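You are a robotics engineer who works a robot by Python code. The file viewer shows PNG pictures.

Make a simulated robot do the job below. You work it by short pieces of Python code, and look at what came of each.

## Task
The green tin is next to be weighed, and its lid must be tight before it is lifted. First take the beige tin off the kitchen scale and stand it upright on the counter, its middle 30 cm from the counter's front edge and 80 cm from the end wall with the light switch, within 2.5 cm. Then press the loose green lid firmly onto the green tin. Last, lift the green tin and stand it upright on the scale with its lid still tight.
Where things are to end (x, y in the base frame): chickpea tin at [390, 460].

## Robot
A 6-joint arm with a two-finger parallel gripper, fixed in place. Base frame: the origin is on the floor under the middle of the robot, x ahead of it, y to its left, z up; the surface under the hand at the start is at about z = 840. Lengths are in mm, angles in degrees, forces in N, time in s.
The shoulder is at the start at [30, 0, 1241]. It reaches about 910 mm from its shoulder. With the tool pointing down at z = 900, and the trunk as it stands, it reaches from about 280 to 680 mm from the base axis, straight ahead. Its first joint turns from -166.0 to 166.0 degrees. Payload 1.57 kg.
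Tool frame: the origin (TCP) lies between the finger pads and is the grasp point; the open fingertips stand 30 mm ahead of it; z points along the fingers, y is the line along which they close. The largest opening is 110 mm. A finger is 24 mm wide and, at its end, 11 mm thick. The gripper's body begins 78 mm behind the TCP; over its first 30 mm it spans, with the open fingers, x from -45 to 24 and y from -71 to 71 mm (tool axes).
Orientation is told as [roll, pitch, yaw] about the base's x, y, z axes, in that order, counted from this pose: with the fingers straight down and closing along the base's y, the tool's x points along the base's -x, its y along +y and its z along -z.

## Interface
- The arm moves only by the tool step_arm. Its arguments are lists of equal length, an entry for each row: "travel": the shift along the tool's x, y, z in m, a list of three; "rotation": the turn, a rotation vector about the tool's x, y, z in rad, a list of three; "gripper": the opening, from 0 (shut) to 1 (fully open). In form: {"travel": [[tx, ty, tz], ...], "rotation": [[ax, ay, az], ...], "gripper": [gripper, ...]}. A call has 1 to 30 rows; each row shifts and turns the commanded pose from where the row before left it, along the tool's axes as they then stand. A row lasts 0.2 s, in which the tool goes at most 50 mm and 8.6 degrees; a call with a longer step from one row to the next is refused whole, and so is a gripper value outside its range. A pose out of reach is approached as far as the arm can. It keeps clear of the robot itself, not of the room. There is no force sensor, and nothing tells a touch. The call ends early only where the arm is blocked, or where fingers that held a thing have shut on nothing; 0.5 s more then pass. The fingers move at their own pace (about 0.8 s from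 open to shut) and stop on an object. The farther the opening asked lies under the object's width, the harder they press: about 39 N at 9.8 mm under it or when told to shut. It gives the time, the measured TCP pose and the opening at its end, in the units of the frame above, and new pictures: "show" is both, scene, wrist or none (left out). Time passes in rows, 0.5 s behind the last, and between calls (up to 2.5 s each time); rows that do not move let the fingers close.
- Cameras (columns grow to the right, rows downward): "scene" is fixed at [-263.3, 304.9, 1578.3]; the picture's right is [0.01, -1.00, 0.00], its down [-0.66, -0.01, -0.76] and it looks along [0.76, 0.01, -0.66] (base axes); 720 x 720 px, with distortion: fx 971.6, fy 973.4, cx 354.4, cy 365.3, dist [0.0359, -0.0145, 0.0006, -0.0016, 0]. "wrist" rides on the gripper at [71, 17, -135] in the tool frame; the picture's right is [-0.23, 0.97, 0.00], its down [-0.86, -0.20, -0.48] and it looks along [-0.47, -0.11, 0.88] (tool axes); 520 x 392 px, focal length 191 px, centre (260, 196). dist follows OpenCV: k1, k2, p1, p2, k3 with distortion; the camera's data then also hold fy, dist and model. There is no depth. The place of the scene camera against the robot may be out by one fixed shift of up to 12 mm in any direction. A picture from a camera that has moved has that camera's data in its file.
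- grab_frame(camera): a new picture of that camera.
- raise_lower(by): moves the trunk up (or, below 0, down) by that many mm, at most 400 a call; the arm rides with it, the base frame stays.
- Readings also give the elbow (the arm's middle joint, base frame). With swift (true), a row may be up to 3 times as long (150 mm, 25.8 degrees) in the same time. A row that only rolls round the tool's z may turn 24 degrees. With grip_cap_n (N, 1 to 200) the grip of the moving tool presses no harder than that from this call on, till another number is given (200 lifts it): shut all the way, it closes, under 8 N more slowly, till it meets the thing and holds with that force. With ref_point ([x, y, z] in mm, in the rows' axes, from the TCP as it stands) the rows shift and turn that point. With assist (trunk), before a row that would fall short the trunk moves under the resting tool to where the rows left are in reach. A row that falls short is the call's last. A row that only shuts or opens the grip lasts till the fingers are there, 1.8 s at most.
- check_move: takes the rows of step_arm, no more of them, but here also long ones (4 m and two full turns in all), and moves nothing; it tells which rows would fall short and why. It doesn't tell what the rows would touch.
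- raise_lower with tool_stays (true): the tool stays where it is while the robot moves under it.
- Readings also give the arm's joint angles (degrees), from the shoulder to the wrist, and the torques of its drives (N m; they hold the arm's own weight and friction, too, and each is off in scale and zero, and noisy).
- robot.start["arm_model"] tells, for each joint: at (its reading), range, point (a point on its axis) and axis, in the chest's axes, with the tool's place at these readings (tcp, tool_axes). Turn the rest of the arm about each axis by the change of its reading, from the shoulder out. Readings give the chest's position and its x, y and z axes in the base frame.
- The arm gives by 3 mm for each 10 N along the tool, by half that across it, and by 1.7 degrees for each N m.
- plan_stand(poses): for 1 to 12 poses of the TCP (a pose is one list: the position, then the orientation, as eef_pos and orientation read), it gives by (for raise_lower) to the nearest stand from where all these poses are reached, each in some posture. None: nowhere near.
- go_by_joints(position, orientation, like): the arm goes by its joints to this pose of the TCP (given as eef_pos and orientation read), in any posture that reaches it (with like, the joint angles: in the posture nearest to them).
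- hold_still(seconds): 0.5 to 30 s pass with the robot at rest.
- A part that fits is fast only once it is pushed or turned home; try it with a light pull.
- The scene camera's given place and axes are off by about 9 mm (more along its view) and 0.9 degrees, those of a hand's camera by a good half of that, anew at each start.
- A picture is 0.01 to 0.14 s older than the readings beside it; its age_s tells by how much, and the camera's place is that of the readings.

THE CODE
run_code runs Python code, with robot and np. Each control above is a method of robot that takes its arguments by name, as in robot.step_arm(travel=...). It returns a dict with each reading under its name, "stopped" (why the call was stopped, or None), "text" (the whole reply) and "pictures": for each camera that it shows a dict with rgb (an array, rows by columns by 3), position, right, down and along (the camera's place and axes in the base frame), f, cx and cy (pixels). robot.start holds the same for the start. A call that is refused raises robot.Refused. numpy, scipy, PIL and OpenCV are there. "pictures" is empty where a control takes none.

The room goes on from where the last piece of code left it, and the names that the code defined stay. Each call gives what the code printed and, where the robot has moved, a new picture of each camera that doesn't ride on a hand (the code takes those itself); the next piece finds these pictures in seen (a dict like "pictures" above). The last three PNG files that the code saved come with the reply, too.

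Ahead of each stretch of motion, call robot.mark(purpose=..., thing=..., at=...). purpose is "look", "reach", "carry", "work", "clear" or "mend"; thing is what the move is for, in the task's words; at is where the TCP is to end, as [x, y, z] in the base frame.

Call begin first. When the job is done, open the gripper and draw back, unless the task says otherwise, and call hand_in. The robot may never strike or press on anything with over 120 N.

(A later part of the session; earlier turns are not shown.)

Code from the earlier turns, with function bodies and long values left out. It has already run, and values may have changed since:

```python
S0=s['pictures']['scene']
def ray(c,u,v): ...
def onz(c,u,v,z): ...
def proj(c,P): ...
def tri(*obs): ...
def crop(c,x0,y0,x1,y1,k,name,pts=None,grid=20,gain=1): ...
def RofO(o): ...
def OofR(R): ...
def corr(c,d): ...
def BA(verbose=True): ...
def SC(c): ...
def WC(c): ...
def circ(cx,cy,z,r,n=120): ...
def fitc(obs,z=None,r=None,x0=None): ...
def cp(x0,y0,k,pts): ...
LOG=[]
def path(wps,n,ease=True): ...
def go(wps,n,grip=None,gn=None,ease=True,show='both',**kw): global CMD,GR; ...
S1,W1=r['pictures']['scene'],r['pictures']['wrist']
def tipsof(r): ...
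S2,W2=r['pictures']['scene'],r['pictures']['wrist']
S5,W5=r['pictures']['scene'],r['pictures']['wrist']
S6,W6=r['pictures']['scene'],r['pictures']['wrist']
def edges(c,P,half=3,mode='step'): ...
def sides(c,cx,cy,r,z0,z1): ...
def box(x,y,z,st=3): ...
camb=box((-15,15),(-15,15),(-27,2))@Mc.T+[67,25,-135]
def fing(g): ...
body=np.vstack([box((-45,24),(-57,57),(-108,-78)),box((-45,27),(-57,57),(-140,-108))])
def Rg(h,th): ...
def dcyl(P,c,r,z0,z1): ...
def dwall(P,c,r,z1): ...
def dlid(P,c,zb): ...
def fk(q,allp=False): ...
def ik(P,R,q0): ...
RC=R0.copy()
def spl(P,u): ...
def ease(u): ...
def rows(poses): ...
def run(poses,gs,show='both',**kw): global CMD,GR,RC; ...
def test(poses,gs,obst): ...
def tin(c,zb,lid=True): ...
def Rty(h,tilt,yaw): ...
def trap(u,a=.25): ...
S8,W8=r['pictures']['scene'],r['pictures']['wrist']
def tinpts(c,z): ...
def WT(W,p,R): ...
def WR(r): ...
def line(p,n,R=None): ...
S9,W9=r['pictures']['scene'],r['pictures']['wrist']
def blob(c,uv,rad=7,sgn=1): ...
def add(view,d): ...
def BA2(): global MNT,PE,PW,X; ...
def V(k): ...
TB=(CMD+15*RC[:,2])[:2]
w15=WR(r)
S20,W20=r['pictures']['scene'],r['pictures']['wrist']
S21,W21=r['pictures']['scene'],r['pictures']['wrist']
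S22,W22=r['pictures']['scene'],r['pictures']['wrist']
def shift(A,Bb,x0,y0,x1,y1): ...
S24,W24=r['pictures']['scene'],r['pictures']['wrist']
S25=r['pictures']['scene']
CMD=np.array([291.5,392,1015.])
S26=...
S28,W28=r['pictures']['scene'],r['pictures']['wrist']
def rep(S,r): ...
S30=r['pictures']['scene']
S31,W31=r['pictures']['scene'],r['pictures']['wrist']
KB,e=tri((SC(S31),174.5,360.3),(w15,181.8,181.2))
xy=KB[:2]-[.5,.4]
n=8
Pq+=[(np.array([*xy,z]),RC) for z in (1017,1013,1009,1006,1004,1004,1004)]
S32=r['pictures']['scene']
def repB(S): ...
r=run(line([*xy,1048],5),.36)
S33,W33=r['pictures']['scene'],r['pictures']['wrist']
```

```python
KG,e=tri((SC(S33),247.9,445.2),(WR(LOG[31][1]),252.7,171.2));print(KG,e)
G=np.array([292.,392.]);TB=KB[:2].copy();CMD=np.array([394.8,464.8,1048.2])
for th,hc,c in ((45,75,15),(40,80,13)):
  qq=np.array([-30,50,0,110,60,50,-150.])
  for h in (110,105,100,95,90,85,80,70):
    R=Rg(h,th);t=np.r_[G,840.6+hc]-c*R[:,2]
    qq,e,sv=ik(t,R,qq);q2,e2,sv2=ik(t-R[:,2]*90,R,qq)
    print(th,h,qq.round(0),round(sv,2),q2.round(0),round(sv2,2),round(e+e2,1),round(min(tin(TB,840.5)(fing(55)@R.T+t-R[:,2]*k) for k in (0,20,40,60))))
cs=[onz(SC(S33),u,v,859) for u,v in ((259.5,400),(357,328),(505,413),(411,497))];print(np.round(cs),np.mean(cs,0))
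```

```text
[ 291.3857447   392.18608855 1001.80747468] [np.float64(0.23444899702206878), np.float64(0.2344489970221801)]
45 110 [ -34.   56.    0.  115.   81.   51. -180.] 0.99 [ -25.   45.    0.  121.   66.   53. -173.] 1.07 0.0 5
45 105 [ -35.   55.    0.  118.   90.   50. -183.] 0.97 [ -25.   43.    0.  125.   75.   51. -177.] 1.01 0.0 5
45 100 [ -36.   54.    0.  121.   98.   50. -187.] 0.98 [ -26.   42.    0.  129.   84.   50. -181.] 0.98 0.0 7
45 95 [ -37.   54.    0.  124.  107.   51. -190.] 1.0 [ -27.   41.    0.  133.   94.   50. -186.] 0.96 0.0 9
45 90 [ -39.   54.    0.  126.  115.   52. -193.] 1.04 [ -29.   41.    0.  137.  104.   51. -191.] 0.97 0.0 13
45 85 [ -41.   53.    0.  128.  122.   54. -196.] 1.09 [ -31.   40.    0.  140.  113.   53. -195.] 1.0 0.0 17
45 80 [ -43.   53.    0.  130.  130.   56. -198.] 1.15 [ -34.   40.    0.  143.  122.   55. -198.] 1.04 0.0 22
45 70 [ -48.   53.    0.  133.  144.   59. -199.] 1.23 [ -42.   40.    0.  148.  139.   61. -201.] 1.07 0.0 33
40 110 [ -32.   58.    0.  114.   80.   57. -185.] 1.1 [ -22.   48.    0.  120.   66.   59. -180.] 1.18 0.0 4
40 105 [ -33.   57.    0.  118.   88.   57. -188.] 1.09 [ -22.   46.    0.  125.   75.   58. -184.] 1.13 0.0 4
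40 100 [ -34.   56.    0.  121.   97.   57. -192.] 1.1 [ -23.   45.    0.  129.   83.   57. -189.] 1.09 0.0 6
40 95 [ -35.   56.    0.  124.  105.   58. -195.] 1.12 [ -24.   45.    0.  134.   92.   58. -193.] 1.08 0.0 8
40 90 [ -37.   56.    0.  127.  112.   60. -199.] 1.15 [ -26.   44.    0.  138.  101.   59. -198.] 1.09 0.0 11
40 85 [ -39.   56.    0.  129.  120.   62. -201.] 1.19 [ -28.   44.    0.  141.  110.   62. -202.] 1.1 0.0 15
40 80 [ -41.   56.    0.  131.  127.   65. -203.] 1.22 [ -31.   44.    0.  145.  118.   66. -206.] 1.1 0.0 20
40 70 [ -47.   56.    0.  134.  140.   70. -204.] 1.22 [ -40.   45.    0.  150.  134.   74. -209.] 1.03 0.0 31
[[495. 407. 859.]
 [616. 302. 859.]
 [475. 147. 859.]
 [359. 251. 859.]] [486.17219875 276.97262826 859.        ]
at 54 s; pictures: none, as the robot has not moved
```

```python
G=np.array([291.8,392.1]);H3=-15
Rgg=Rty(H3,45,H3+180);zg=Rgg[:,2];hg=np.array([np.cos(np.radians(H3)),np.sin(np.radians(H3)),0]);AG=np.r_[G,840.7+75]
n=15;u=np.arange(1,n+1)/n
t0_=CMD+[0,0,-30]
tip=spl([t0_,t0_+[-15,-5,14],[250,425,1040],AG-zg*112,AG-zg*80],trap(u,.3))
P6=[]
for t,uu in zip(tip,u):
    R=Rty(H3,45*trap(uu),90+75*trap(uu));P6.append((t-30*R[:,2],R))
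G6=[min(1,.36+.64*(i+1)/9) for i in range(n)]
test(P6,G6,[tin(TB,840.5),tin(G,840.5)])
SCL=np.array([498.5,290.]);AS=np.r_[SCL,859+75]
qq=ik(*P6[-1],[-80,40,0,110,-60,50,-20])[0]
for a in [AG]+list(spl([AG+[0,0,25],AG+[10,-25,45],[400,300,AG[2]+52],AS+[0,0,32],AS+[0,0,10]],np.linspace(0,1,10))):
    p=a-15*zg;qq,e,sv=ik(p,Rgg,qq);print(a.round(0),qq.round(0),round(e,1),round(sv,2),[round(tin(TB,840.5)(P@Rgg.T+p)) for P in(fing(55),body,camb)],round(np.linalg.norm(a[:2]-TB)-109.5))
print(ik(AS-130*zg,Rgg,qq))
```

```text
[ 393.  464. 1050.] [-52.  53.   0.  67. -20.  71. -58.] 0.0 1.0 step 3 1.0 [[18, 121, 185], [53, 132, 176]]
[ 386.  463. 1053.] [-53.  51.   0.  70. -21.  69. -58.] 0.0 1.04 step 8 3.1 [[20, 125, 189], [49, 131, 177]]
[ 374.  460. 1057.] [-55.  49.   0.  74. -23.  65. -58.] 0.0 1.1 step 13 5.2 [[23, 129, 196], [46, 129, 178]]
[ 356.  456. 1061.] [-58.  46.   0.  80. -27.  61. -57.] 0.0 1.16 step 18 7.2 [[28, 135, 204], [41, 127, 180]]
[ 334.  451. 1063.] [-61.  43.   0.  86. -32.  58. -55.] 0.0 1.21 step 23 7.8 [[35, 143, 215], [27, 127, 182]]
[ 311.  446. 1065.] [-65.  40.   0.  91. -37.  56. -52.] 0.0 1.23 step 23 7.8 [[45, 152, 226], [23, 129, 186]]
[ 288.  441. 1065.] [-69.  39.   0.  95. -43.  55. -50.] 0.0 1.23 step 23 7.8 [[58, 164, 238], [27, 135, 190]]
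[ 265.  435. 1063.] [-73.  38.   0.  99. -49.  56. -48.] 0.0 1.23 step 23 7.8 [[72, 177, 250], [38, 140, 196]]
[ 243.  430. 1058.] [-78.  38.   0. 102. -54.  57. -47.] 0.0 1.25 step 23 7.8 [[80, 188, 258], [42, 146, 201]]
[ 222.  425. 1048.] [-82.  39.   0. 104. -60.  59. -46.] 0.0 1.26 step 23 7.8 [[86, 193, 262], [45, 147, 202]]
[ 209.  420. 1030.] [-85.  42.   0. 105. -64.  61. -45.] 0.0 1.27 step 23 7.8 [[88, 191, 258], [41, 138, 195]]
[ 207.  416. 1013.] [-87.  45.   0. 105. -69.  62. -46.] 0.0 1.28 step 18 7.2 [[86, 184, 248], [32, 125, 184]]
[ 211.  414. 1002.] [-87.  48.   0. 105. -72.  64. -48.] 0.0 1.29 step 12 5.2 [[82, 176, 239], [23, 114, 175]]
[215. 413. 995.] [-87.  49.   0. 104. -74.  65. -49.] 0.0 1.29 step 7 3.1 [[79, 171, 233], [19, 107, 169]]
[217. 412. 993.] [-87.  50.   0. 104. -75.  65. -49.] 0.0 1.29 step 2 1.0 [[78, 170, 231], [19, 104, 167]]
would fall short: row 11, 12, 13, 14 (row 11: the arm would meet the robot's body; short by 6.0 mm and 2.0 degrees; no clear posture reaches the last pose from here; it does with the tool turned by [-5.0, 12.0, -7.0] degrees about the base axes; with assist the robot looks for a place from which the rows are in reach)
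[292. 392. 916.] [-79.  59.   0. 103. -84.  57. -40.] 0.0 1.14 [16, 83, 145] 17
[292. 392. 941.] [-79.  55.   0. 104. -83.  58. -43.] 0.0 1.17 [16, 92, 162] 17
[306. 371. 954.] [-77.  52.   0. 109. -86.  57. -41.] 0.0 1.15 [11, 90, 172] 20
[326. 352. 961.] [-73.  50.   0. 112. -89.  55. -39.] 0.0 1.11 [9, 84, 175] 23
[348. 336. 964.] [-70.  49.   0. 114. -93.  54. -38.] 0.0 1.07 [16, 76, 175] 28
[372. 320. 966.] [-66.  48.   0. 115. -96.  52. -37.] 0.0 1.04 [20, 67, 174] 37
[398. 308. 967.] [ -62.   48.    0.  115. -100.   51.  -37.] 0.0 1.0 [26, 58, 173] 48
[424. 299. 967.] [ -58.   48.    0.  114. -102.   49.  -38.] 0.0 0.97 [35, 49, 173] 59
[452. 295. 967.] [ -54.   49.    0.  112. -103.   48.  -40.] 0.0 0.95 [44, 44, 173] 71
[480. 292. 963.] [ -51.   51.    0.  108. -104.   47.  -43.] 0.0 0.92 [49, 43, 172] 84
[498. 290. 944.] [ -49.   55.    0.  105. -105.   46.  -42.] 0.0 0.9 [47, 39, 161] 94
(array([-59.17514428,  41.7446329 ,   0.        , 114.23448855, -94.02059773,  50.76283867, -47.97516893]), np.float64(4.775672654611521e-10), np.float64(1.0156326952636947))
at 54 s; pictures: scene
```

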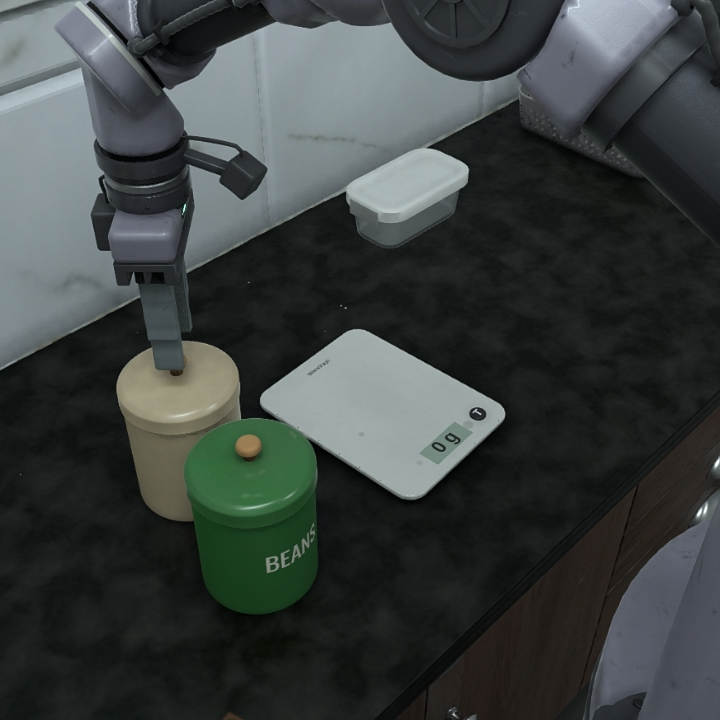

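```python
def chk(poses):
    tr,ro=rows(poses);return robot.check_move(travel=tr,rotation=ro,gripper=[1.]*len(tr))['text']
for h,th,hc,c,back in [(-15,45,75,15,60),(-20,45,75,15,70),(-20,48,71,16,75),(-20,50,68,18,80),(-25,48,71,16,75),(-10,50,68,18,80)]:
    R=Rty(h,90-th,h+180);a=np.r_[G,840.7+hc];z=R[:,2]
    ps=[(np.array([300,440,1065.]),Rty(h,(90-th)/2,(270+h)/2)),(a-z*(back+30)+[0,0,30],R),(a-z*(back+30),R),(a-z*c,R),(a-z*c+[0,0,25],R),(np.r_[SCL,859+hc]-c*z,R),(np.r_[SCL,859+hc]-130*z,R)]
    print(h,th,back,ik(*ps[2],[-80,40,0,110,-60,50,-20])[0].round(0),round(tin(TB,840.5)(fing(55)@R.T+a-z*c)),chk(ps)[:110])
```

```text
-15 45 60 [-86.  52.   0. 104. -77.  63. -47.] 16 would fall short: row 2, 3 (row 2: the arm would meet the robot's body; short by 8.0 mm and 4.0 degrees; anoth
-20 45 70 [-86.  53.   0.  99. -72.  68. -51.] 12 would fall short: row 2, 3 (row 2: the arm would meet the robot's body; short by 9.0 mm and 4.0 degrees; anoth
-20 48 75 [-85.  51.   0. 100. -69.  65. -52.] 13 would fall short: row 2, 3 (row 2: the arm would meet the robot's body; short by 3.0 mm and 1.0 degrees; anoth
-20 50 80 [-84.  49.   0. 101. -68.  63. -54.] 14 every row is in reach
-25 48 75 [-84.  53.   0.  95. -67.  69. -55.] 9 every row is in reach
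-10 50 80 [-85.  46.   0. 110. -75.  55. -48.] 23 would fall short: row 2, 3 (row 2: the arm would meet the robot's body; short by 4.0 mm and 2.0 degrees; anoth
at 54 s; pictures: scene
```

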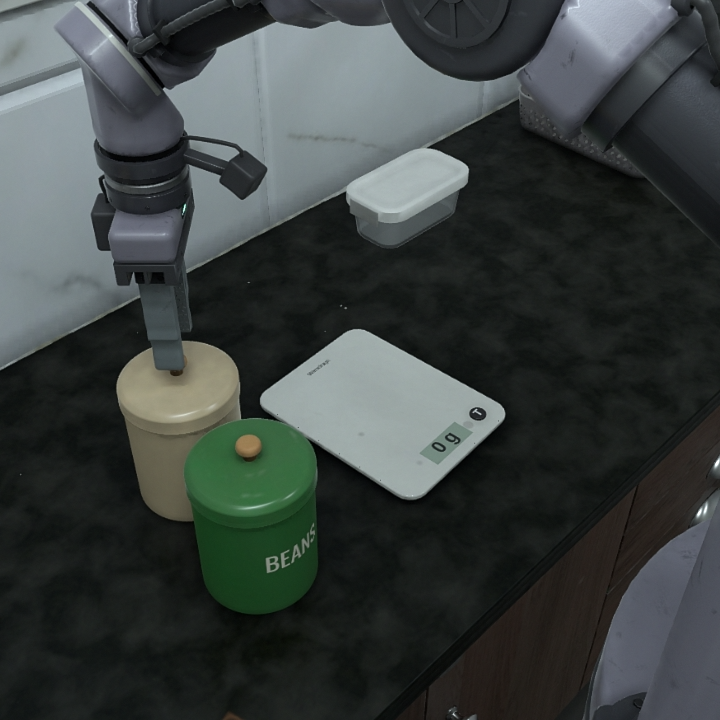

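```python
H3=-20;HC=72;CC=16
Rpre=Rty(H3,90-54,H3+180);Rgg=Rty(H3,90-47,H3+180);zg=Rgg[:,2];AG=np.r_[G,840.7+HC];zq=Rpre[:,2]
n=14;u=np.arange(1,n+1)/n
tip=spl([t0_,t0_+[-12,-2,20],[260,425,1048],AG-zq*120,AG-zq*85],trap(u,.3))
P6=[]
for t,uu in zip(tip,u):
    R=Rty(H3,36*trap(uu),90+(90+H3)*trap(uu));P6.append((t-30*R[:,2],R))
G6=[min(1,.36+.64*(i+1)/9) for i in range(n)]
test(P6,G6,[tin(TB,840.5),tin(G,840.5)])
print('closed fingers to lid',dlid(fing(52)@Rgg.T+AG-CC*zg,G,840.5),'body',dlid(body@Rgg.T+AG-CC*zg,G,840.5),dlid(camb@Rgg.T+AG-CC*zg,G,840.5),'beige',tin(TB,840.5)(fing(55)@Rgg.T+AG-CC*zg))
```

```text
[ 393.  465. 1050.] [-52.  53.   0.  66. -20.  71. -58.] 0.0 1.0 step 3 1.1 [[18, 122, 185], [54, 133, 177]]
[ 387.  464. 1056.] [-53.  51.   0.  69. -21.  70. -59.] 0.0 1.03 step 9 3.2 [[22, 127, 191], [52, 135, 180]]
[ 374.  461. 1062.] [-55.  49.   0.  73. -23.  67. -59.] 0.0 1.08 step 14 5.4 [[28, 134, 200], [50, 135, 184]]
[ 355.  457. 1067.] [-58.  46.   0.  78. -27.  64. -59.] 0.0 1.15 step 20 7.2 [[34, 142, 210], [45, 135, 188]]
[ 332.  451. 1071.] [-61.  42.   0.  84. -30.  61. -59.] 0.0 1.2 step 24 7.5 [[42, 150, 221], [33, 137, 192]]
[ 309.  445. 1073.] [-65.  40.   0.  89. -35.  59. -58.] 0.0 1.24 step 24 7.5 [[51, 158, 232], [32, 140, 196]]
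[ 286.  439. 1073.] [-68.  38.   0.  94. -39.  59. -57.] 0.0 1.26 step 24 7.5 [[63, 168, 243], [37, 144, 200]]
[ 263.  433. 1070.] [-72.  37.   0.  97. -44.  58. -56.] 0.0 1.27 step 24 7.5 [[76, 180, 254], [49, 149, 205]]
[ 241.  428. 1063.] [-76.  37.   0. 100. -49.  59. -55.] 0.0 1.28 step 24 7.5 [[81, 189, 259], [51, 150, 206]]
[ 224.  424. 1047.] [-79.  39.   0. 102. -53.  59. -54.] 0.0 1.28 step 24 7.5 [[80, 186, 255], [47, 145, 198]]
[ 220.  420. 1028.] [-81.  42.   0. 103. -57.  59. -55.] 0.0 1.27 step 19 7.2 [[74, 175, 242], [35, 131, 184]]
[ 224.  417. 1015.] [-82.  44.   0. 103. -61.  60. -56.] 0.0 1.26 step 14 5.4 [[69, 165, 231], [24, 118, 173]]
[ 227.  416. 1008.] [-82.  45.   0. 103. -63.  60. -57.] 0.0 1.26 step 8 3.2 [[65, 159, 224], [18, 110, 166]]
[ 228.  415. 1006.] [-82.  46.   0. 102. -63.  60. -57.] 0.0 1.26 step 3 1.1 [[64, 157, 221], [16, 107, 163]]
every row is in reach
closed fingers to lid 4.668577155281168 body 7.982350018527724 72.10206933660223 beige 12.831823448851793
at 54 s; pictures: scene
```

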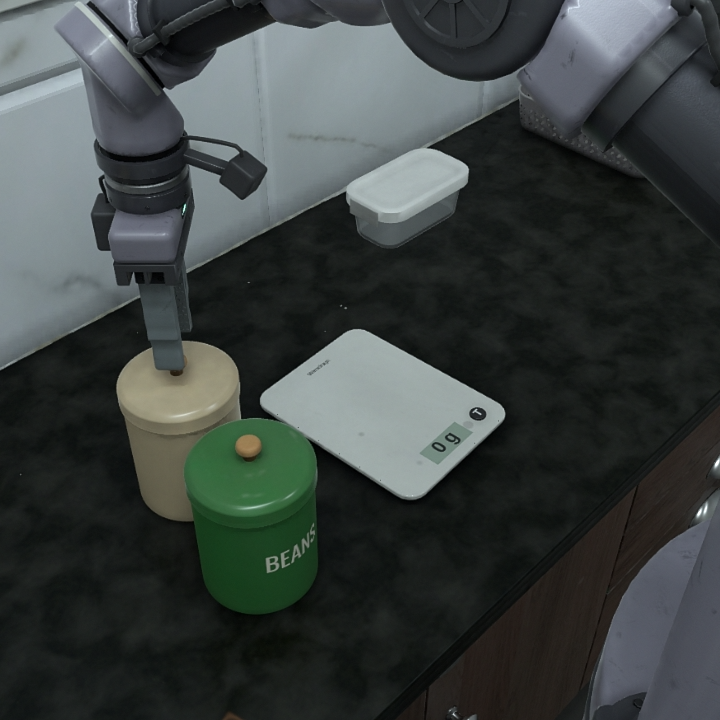

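```python
robot.mark(purpose='reach',thing='green tin',at=[float(v) for v in (AG-CC*zg).round()])
r=run(P6,G6)
S34,W34=r['pictures']['scene'],r['pictures']['wrist']
wc=WT(W34,CMD,RC)
pp2=np.vstack([tinpts(G,840.7),circ(*G,977.5,54.6,60)])
crop(W34,150,60,370,260,5,'b.png',proj(wc,pp2),grid=10,gain=1.5)
```

```text
34 cmd [ 228.3  415.2 1005.7] [  0.  36. 160.] pos [228.1, 415.3, 1005.4] [0.0, 35.9, 159.9] gap 109.8 stop None 
  tq [0.52, -17.17, 0.2, -4.18, -0.52, 0.19, 0.16] q [-82.1, 45.8, 0.0, 102.7, -63.4, 59.9, -57.0] t 57.1 [-0.4, -0.0, 1241.0]
at 57 s; pictures: scene, b.png
```

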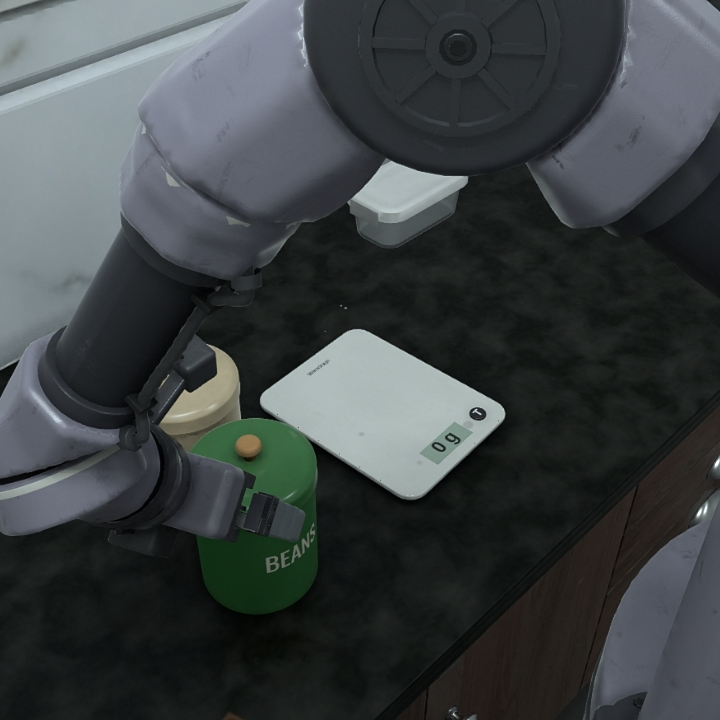

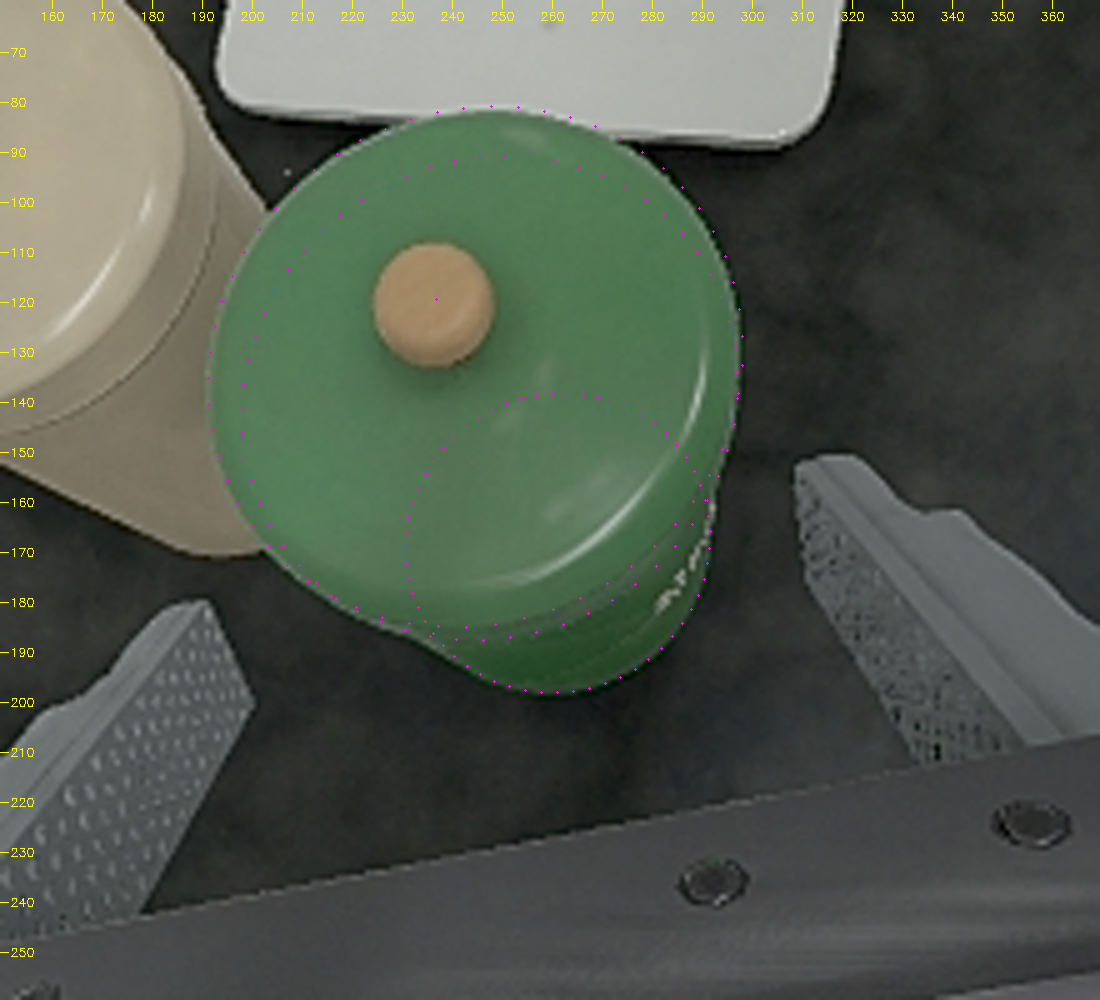

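```python
Gn=onz(wc,236.3,120.4,1001.3)[:2];print(Gn)
G=(G+2*Gn)/3;AG=np.r_[G,840.7+HC]
n=8;P7=[]
for w in ease(np.arange(1,n+1)/n):
    R=Rty(H3,36+7*w,H3+180);a=(CMD+115*zq)*(1-min(1,3*w))+AG*min(1,3*w)
    P7.append((a-R[:,2]*(115*(1-w)+CC*w),R))
print([round(dlid(fing(55)@R.T+p,G,840.5),1) for p,R in P7]);t=chk(P7);print(t)
assert t.startswith('every')
r=run(P7,1.)
S35,W35=r['pictures']['scene'],r['pictures']['wrist']
wc=WT(W35,CMD,RC)
pp2=np.vstack([tinpts(G,840.7),circ(*G,977.5,54.6,60)])
crop(W35,100,100,420,320,4,'b.png',proj(wc,pp2),grid=20,gain=1.5)
crop(S35,150,380,400,660,4,'a.png',grid=20,gain=1.4)
print(shift(S33,S35,270,418,322,470))
```

```text
[290.76879085 392.96047885]
[np.float64(13.3), np.float64(9.2), np.float64(5.5), np.float64(5.5), np.float64(6.1), np.float64(6.6), np.float64(7.1), np.float64(7.1)]
every row is in reach
35 cmd [280.9 396.4 924.4] [  0.  43. 160.] pos [281.2, 395.5, 924.9] [-0.1, 42.9, 160.2] gap 109.8 stop None 
  tq [1.54, -18.42, -0.28, -3.21, -0.44, 0.38, 0.15] q [-78.2, 59.2, 0.0, 99.7, -78.0, 57.8, -43.3] t 59.2 [-0.5, 0.2, 1241.0]
(array([0.16, 0.28]), 0.992)
at 59 s; pictures: scene, b.png, a.png
```

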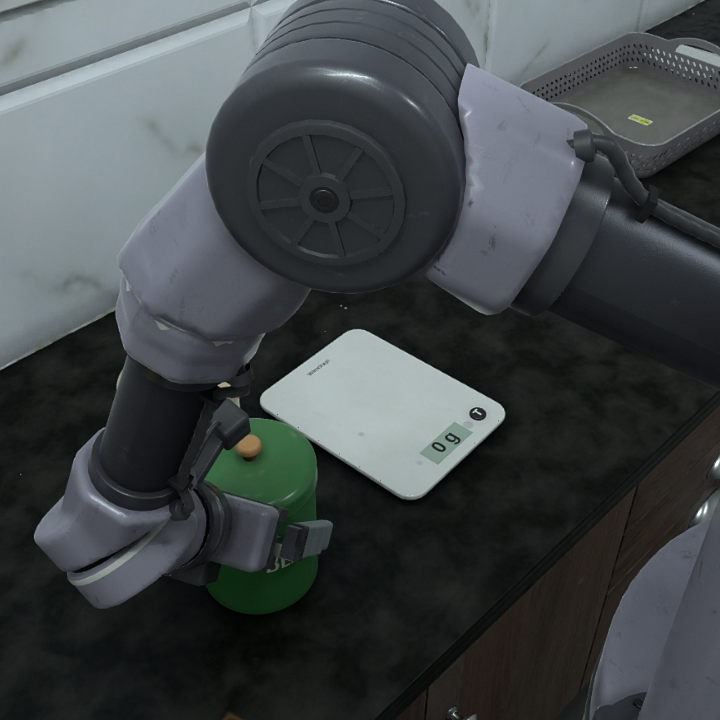

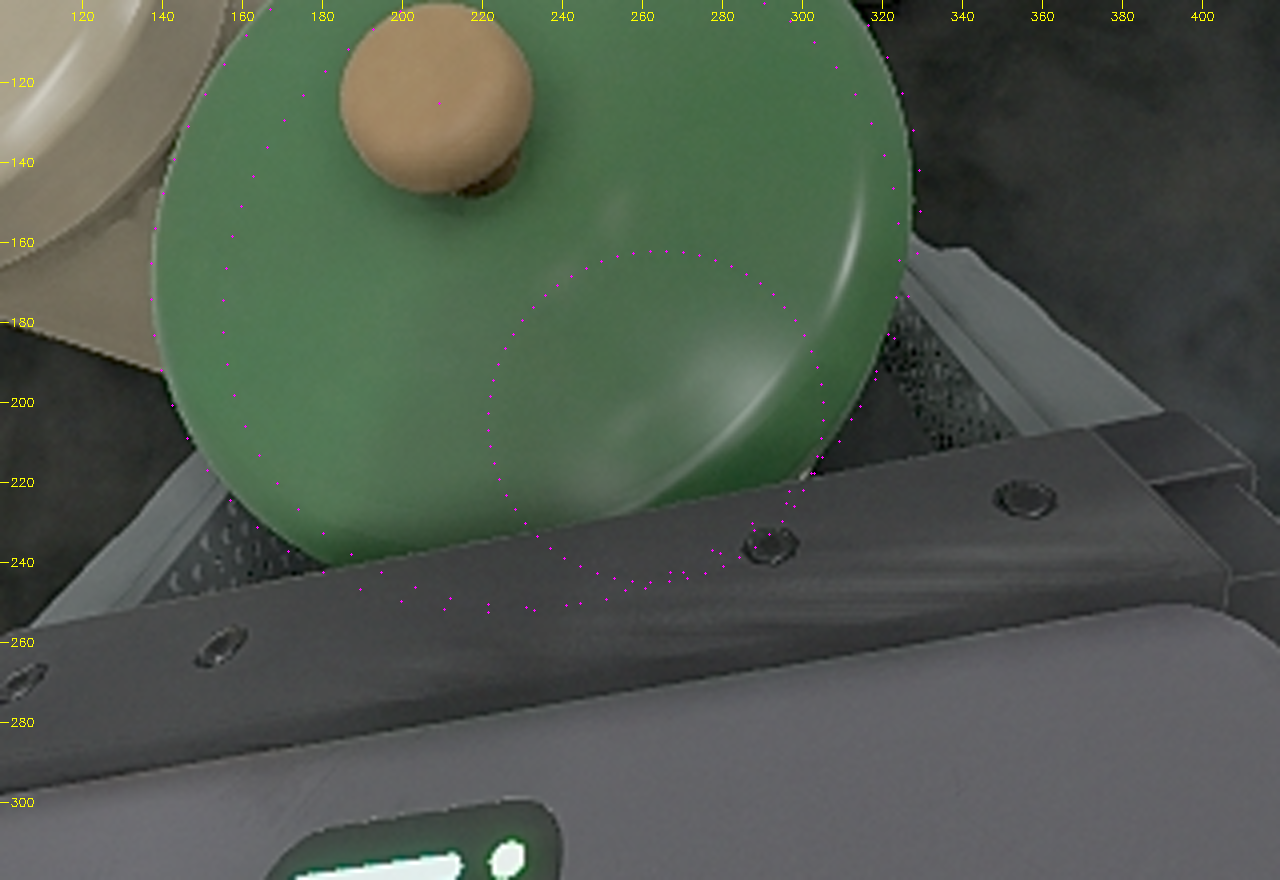

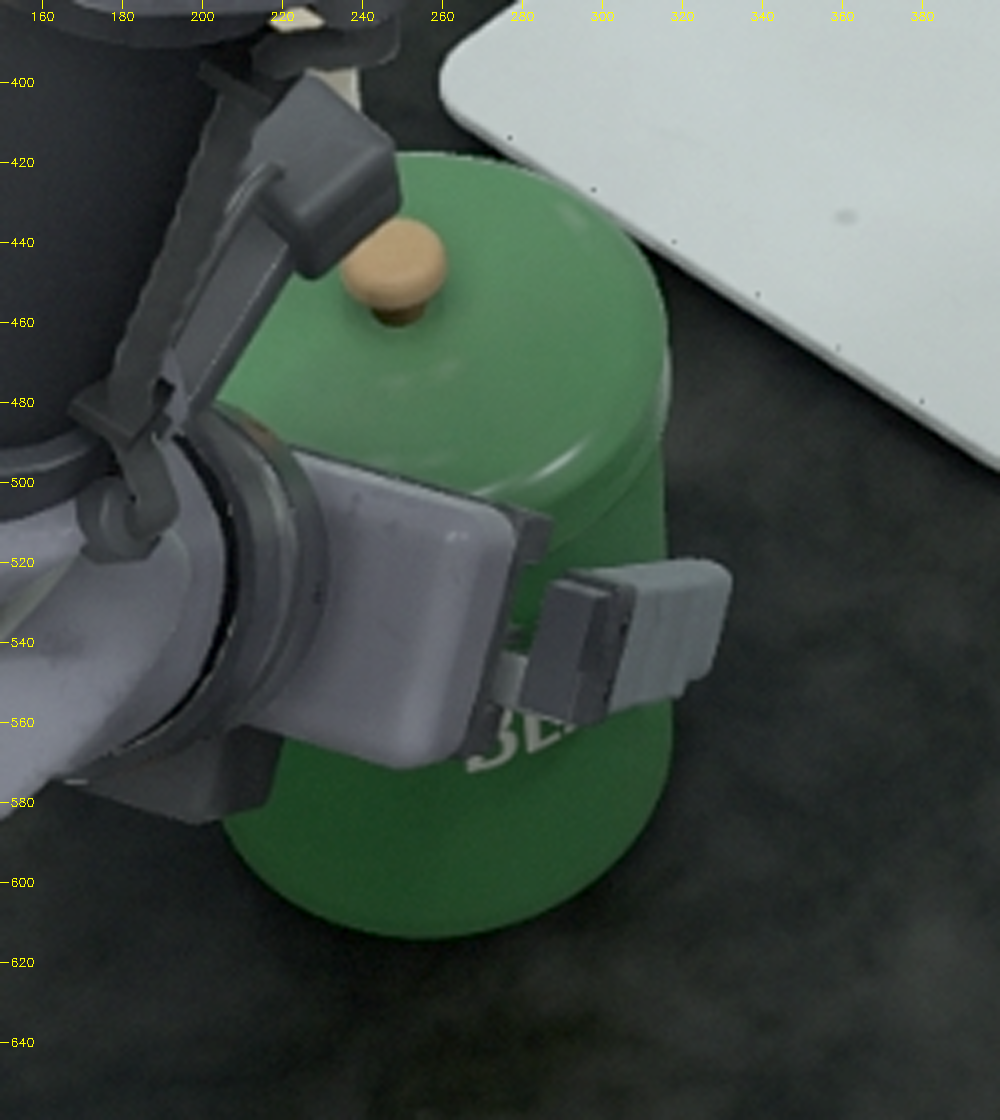

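```python
r=run([(CMD.copy(),RC)],0.)
S36,W36=r['pictures']['scene'],r['pictures']['wrist']
zgrip=r['eef_pos'][2]
AS=np.r_[SCL,AG[2]+18.3];H4=-14
n=16;w=ease(np.arange(1,n+1)/n)
A=spl([AG,AG+[-2,-4,35],AG+[5,-45,52],[385,285,AG[2]+54],AS+[-4,0,36],AS+[0,0,8]],w)
P8=[]
for a,ww in zip(A,w):
    h=H3+(H4-H3)*ww;R=Rty(h,43,h+180);P8.append((a-CC*R[:,2],R))
test(P8,.95,[tin(TB,840.5)]);print((np.linalg.norm(A[:,:2]-TB,axis=1)-109.5).round(0),(A[:,2]-HC).round(0))
```

```text
36 cmd [280.9 396.4 924.4] [  0.  43. 160.] pos [281.2, 395.3, 924.6] [-0.1, 42.9, 160.2] gap 103.0 stop None 
  tq [1.17, -18.48, 0.34, -3.04, -0.1, 0.26, -0.1] q [-78.2, 59.2, 0.0, 99.7, -78.0, 57.8, -43.2] t 60.3 [-0.5, 0.1, 1241.0]
[281. 396. 927.] [-78.  59.   0.  99. -78.  58. -44.] 0.0 1.16 step 3 0.1 [[15, 77, 143]]
[280. 394. 936.] [-78.  58.   0. 101. -78.  58. -44.] 0.0 1.17 step 9 0.2 [[16, 80, 150]]
[280. 390. 949.] [-78.  55.   0. 103. -78.  58. -45.] 0.0 1.18 step 14 0.3 [[18, 87, 161]]
[281. 379. 964.] [-78.  52.   0. 106. -78.  58. -44.] 0.0 1.18 step 19 0.4 [[22, 95, 175]]
[288. 359. 972.] [-76.  49.   0. 111. -81.  56. -42.] 0.0 1.16 step 23 0.5 [[27, 100, 186]]
[305. 340. 976.] [-73.  48.   0. 115. -85.  54. -39.] 0.0 1.11 step 26 0.5 [[31, 96, 189]]
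[327. 322. 977.] [-70.  47.   0. 117. -90.  52. -37.] 0.0 1.06 step 28 0.6 [[37, 89, 188]]
[352. 307. 978.] [-65.  46.   0. 119. -94.  50. -36.] 0.0 1.01 step 29 0.6 [[42, 81, 187]]
[379. 296. 978.] [-61.  46.   0. 118. -98.  49. -36.] 0.0 0.97 step 29 0.6 [[45, 72, 185]]
[407. 291. 978.] [ -57.   47.    0.  116. -101.   47.  -37.] 0.0 0.94 step 28 0.6 [[48, 62, 183]]
[433. 291. 979.] [ -54.   48.    0.  114. -101.   46.  -40.] 0.0 0.91 step 26 0.5 [[51, 53, 181]]
[456. 292. 976.] [ -52.   49.    0.  111. -102.   45.  -43.] 0.0 0.89 step 23 0.5 [[54, 48, 178]]
[474. 292. 970.] [ -50.   51.    0.  108. -102.   44.  -44.] 0.0 0.86 step 19 0.4 [[54, 46, 174]]
[484. 293. 961.] [ -49.   53.    0.  106. -103.   43.  -44.] 0.0 0.85 step 14 0.3 [[53, 44, 169]]
[487. 293. 954.] [ -48.   54.    0.  105. -104.   43.  -43.] 0.0 0.85 step 9 0.2 [[50, 42, 164]]
[488. 293. 951.] [ -48.   54.    0.  105. -105.   43.  -43.] 0.0 0.85 step 3 0.1 [[49, 41, 162]]
every row is in reach
[17. 19. 21. 28. 37. 42. 48. 56. 63. 69. 75. 81. 88. 92. 94. 94.] [844. 852. 865. 880. 888. 892. 894. 894. 895. 895. 895. 893. 887. 878. 870. 867.]
at 60 s; pictures: scene
```

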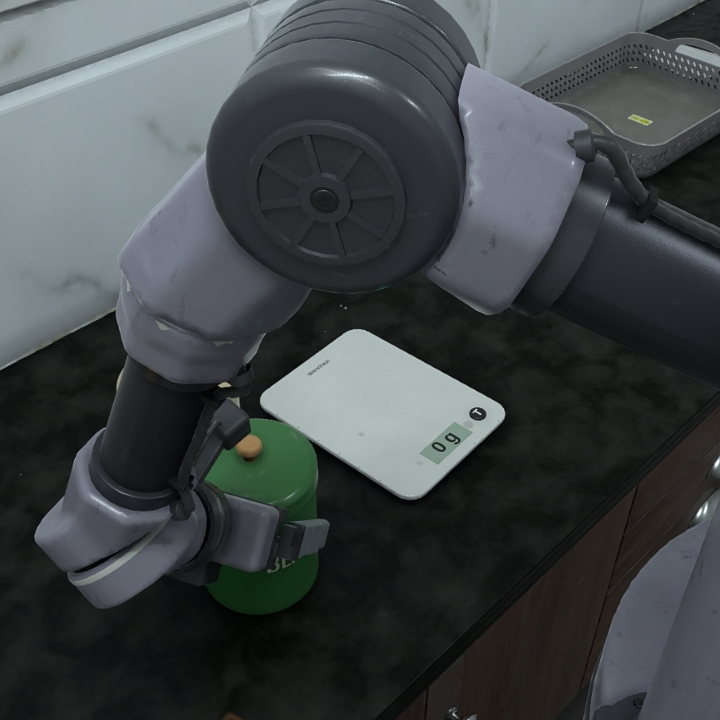

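```python
robot.mark(purpose='carry',thing='green tin',at=[float(v) for v in (P8[-1][0]-[0,0,8]).round()])
r=run(P8,0.)
S37,W37=r['pictures']['scene'],r['pictures']['wrist']
print('lid in hand',shift(W35,W36,175,92,245,158),shift(W36,W37,175,92,245,158))
crop(W37,0,0,520,392,2,'b.png',grid=50,gain=1.3)
crop(SC(S37),240,200,520,510,4,'a.png',proj(SC(S37),tinpts(SCL,867)),gain=1.3)
```

```text
37 cmd [487.9 292.6 950.7] [  0.  43. 166.] pos [489.2, 291.5, 950.2] [0.1, 42.9, 166.0] gap 103.0 stop None 
  tq [0.75, -21.58, 0.34, -4.74, -0.59, 1.16, 0.12] q [-48.1, 54.2, 0.0, 105.1, -104.7, 43.1, -42.5] t 64.0 [-0.1, 0.3, 1241.0]
lid in hand (array([ 0.76, -0.18]), 0.999) (array([-0.1 ,  0.15]), 0.992)
at 64 s; pictures: scene, b.png, a.png
```

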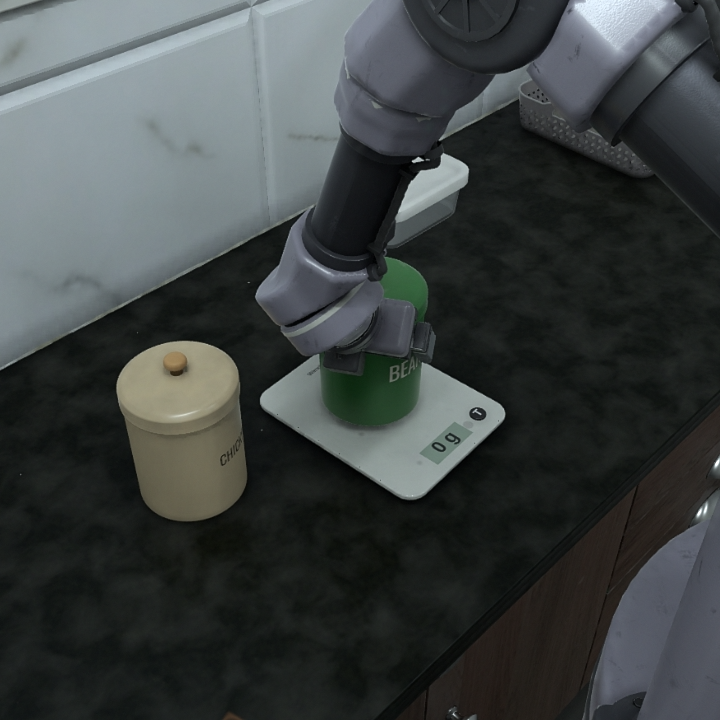

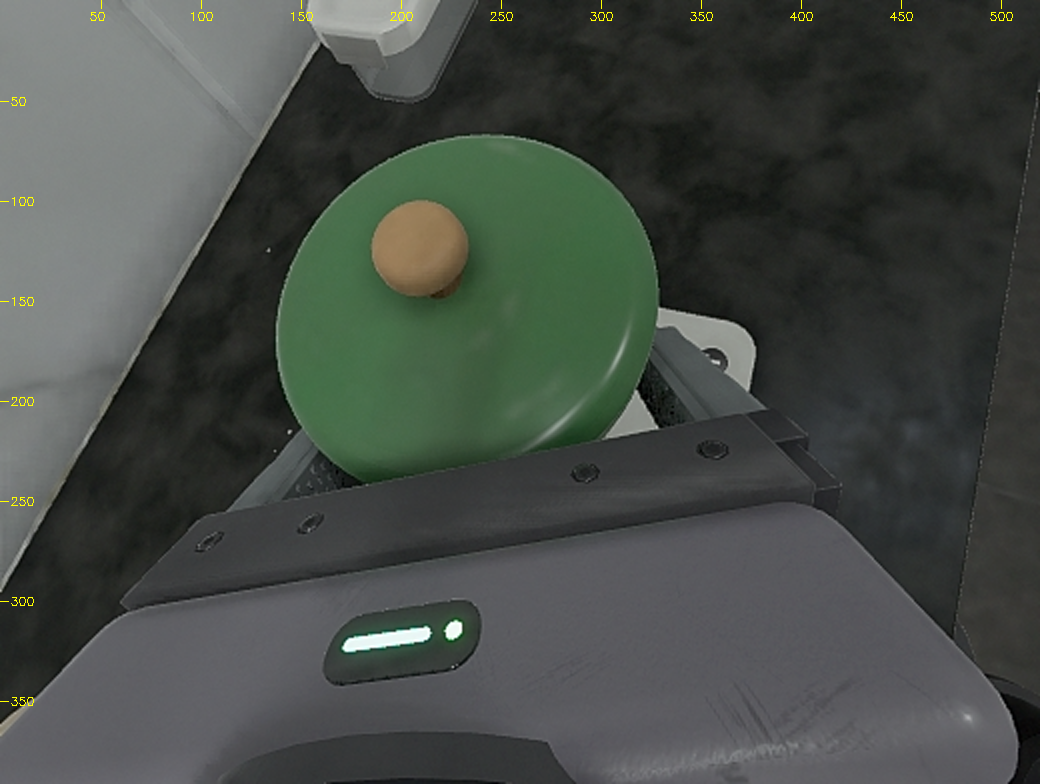

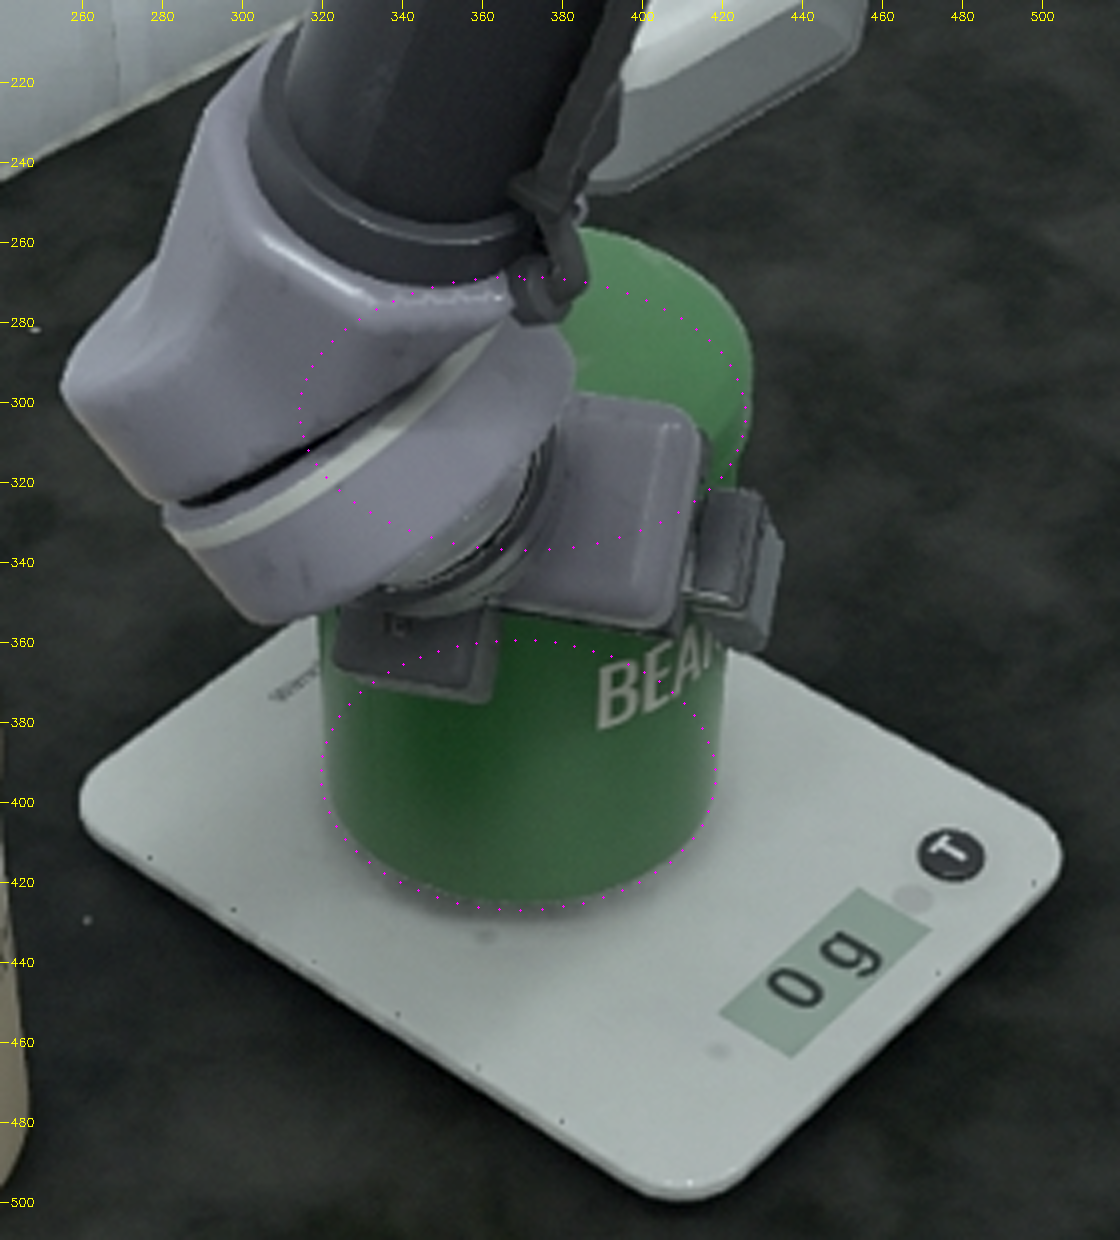

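```python
r=run(line(CMD+[0,0,-8.7],4),0.)
S38,W38=r['pictures']['scene'],r['pictures']['wrist']
print('lid in hand',shift(W37,W38,175,92,245,158))
zz=RC[:,2];tp=CMD+30*zz+[0,0,.7]
n=12;sv=trap(np.arange(1,n+1)/n,.35)
tip=spl([tp,tp-50*zz,tp-115*zz,tp-130*zz+[0,0,110]],sv)
P9=[]
for t,ss in zip(tip,sv):
    w=float(trap((ss-.35)/.65,.2));R=Rty(H4,43-30*w,H4+180);P9.append((t-30*R[:,2],R))
test(P9,1.,[tin(TB,840.5),tin(SCL,859)])
```

```text
38 cmd [487.9 292.6 942. ] [  0.  43. 166.] pos [486.9, 292.3, 942.9] [0.0, 42.9, 165.9] gap 103.0 stop None 
  tq [1.15, -21.44, 0.32, -4.97, -0.53, 0.98, 0.12] q [-48.2, 55.3, 0.0, 104.7, -105.7, 43.2, -41.2] t 65.1 [-0.2, 0.3, 1241.0]
lid in hand (array([ 0.04, -0.02]), 0.999)
[486. 293. 945.] [ -49.   55.    0.  105. -105.   43.  -42.] 0.0 0.85 step 4 0.0 [[43, 39, 157], [3, 11, 75]]
[479. 295. 953.] [ -49.   54.    0.  106. -104.   44.  -42.] 0.0 0.86 step 11 0.0 [[43, 39, 161], [3, 22, 85]]
[467. 298. 966.] [ -51.   51.    0.  108. -103.   44.  -43.] 0.0 0.87 step 18 0.0 [[43, 39, 167], [3, 40, 102]]
[450. 302. 984.] [ -53.   48.    0.  110. -100.   45.  -44.] 0.0 0.89 step 25 0.0 [[47, 46, 178], [6, 65, 126]]
[ 431.  307. 1006.] [-55.  44.   0. 113. -96.  46. -47.] 0.0 0.92 step 30 0.1 [[47, 63, 195], [14, 94, 155]]
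[ 421.  309. 1035.] [-55.  38.   0. 113. -84.  43. -59.] 0.0 0.88 step 30 4.8 [[58, 96, 224], [29, 123, 180]]
[ 417.  310. 1066.] [-52.  33.   0. 111. -64.  41. -80.] 0.0 0.91 step 31 7.4 [[72, 131, 255], [54, 151, 203]]
[ 416.  311. 1097.] [ -49.   29.    0.  107.  -46.   44. -102.] 0.0 1.06 step 31 7.4 [[96, 164, 285], [80, 174, 226]]
[ 416.  311. 1123.] [ -46.   27.    0.  102.  -35.   51. -118.] 0.0 1.23 step 26 6.2 [[118, 194, 310], [103, 194, 245]]
[ 416.  311. 1141.] [ -45.   26.    0.   99.  -31.   56. -126.] 0.0 1.31 step 18 3.3 [[133, 214, 327], [117, 209, 259]]
[ 415.  311. 1152.] [ -44.   26.    0.   98.  -30.   59. -129.] 0.0 1.33 step 11 0.8 [[141, 225, 336], [126, 219, 269]]
[ 415.  311. 1155.] [ -44.   25.    0.   98.  -30.   59. -129.] 0.0 1.33 step 4 0.1 [[144, 228, 339], [129, 223, 273]]
every row is in reach
at 65 s; pictures: scene
```

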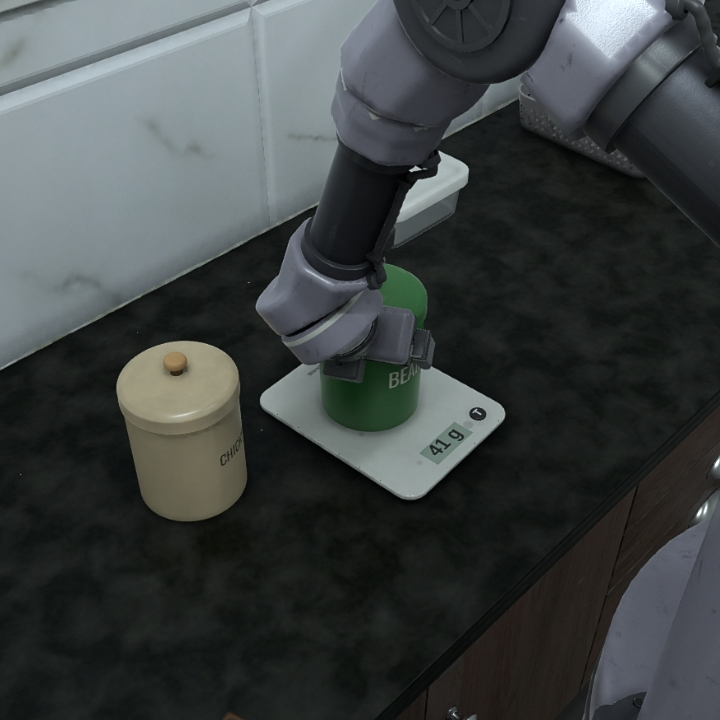

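```python
p=CMD+[0,0,-1.5]
P9=[(q,RC) for q in spl([p,p-50*zz,p-115*zz,p-125*zz+[0,0,90]],trap(np.arange(1,12)/11,.4))]
t=chk([(p,RC)]+P9);print(t);assert t.startswith('every')
r=run([(p,RC)],0.,show='none')
robot.mark(purpose='clear',thing='green tin',at=[float(v) for v in P9[-1][0].round()])
r=run([(p,RC)],1.)
W40=r['pictures']['wrist'];print('lid in hand',shift(W38,W40,175,92,245,158))
assert r['finger_gap']>108.5
r=run(P9,1.)
S41,W41=r['pictures']['scene'],r['pictures']['wrist']
crop(S41,240,240,520,520,4,'a.png',gain=1.3)
crop(W41,0,0,520,392,2,'b.png',grid=50,gain=1.3)
```

```text
every row is in reach
39 cmd [487.9 292.6 940.5] [  0.  43. 166.] pos [487.3, 292.4, 942.8] [0.0, 42.9, 165.9] gap 103.0 stop None 
  tq [0.8, -18.25, 0.21, -3.65, -0.24, 0.66, 0.11] q [-48.2, 55.4, 0.0, 104.6, -105.7, 43.2, -41.2] t 65.5 [-0.5, 0.1, 1241.1]
40 cmd [487.9 292.6 940.5] [  0.  43. 166.] pos [487.5, 292.7, 941.0] [0.0, 42.9, 165.9] gap 110.0 stop None 
  tq [0.97, -18.32, 0.15, -3.44, -0.38, 0.47, 0.21] q [-48.2, 55.6, 0.0, 104.5, -105.8, 43.2, -41.1] t 66.3 [-0.5, 0.1, 1241.0]
lid in hand (array([-0.98, -1.47]), 0.997)
41 cmd [ 405.2  313.3 1121.9] [  0.  43. 166.] pos [405.5, 311.1, 1121.0] [0.0, 42.9, 165.9] gap 110.0 stop None 
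  tq [0.89, -14.14, 0.38, -5.38, -0.63, 0.25, 0.2] q [-58.6, 27.4, 0.0, 114.9, -80.1, 52.7, -69.0] t 68.8 [-0.5, 0.1, 1241.0]
at 69 s; pictures: scene, a.png, b.png
```

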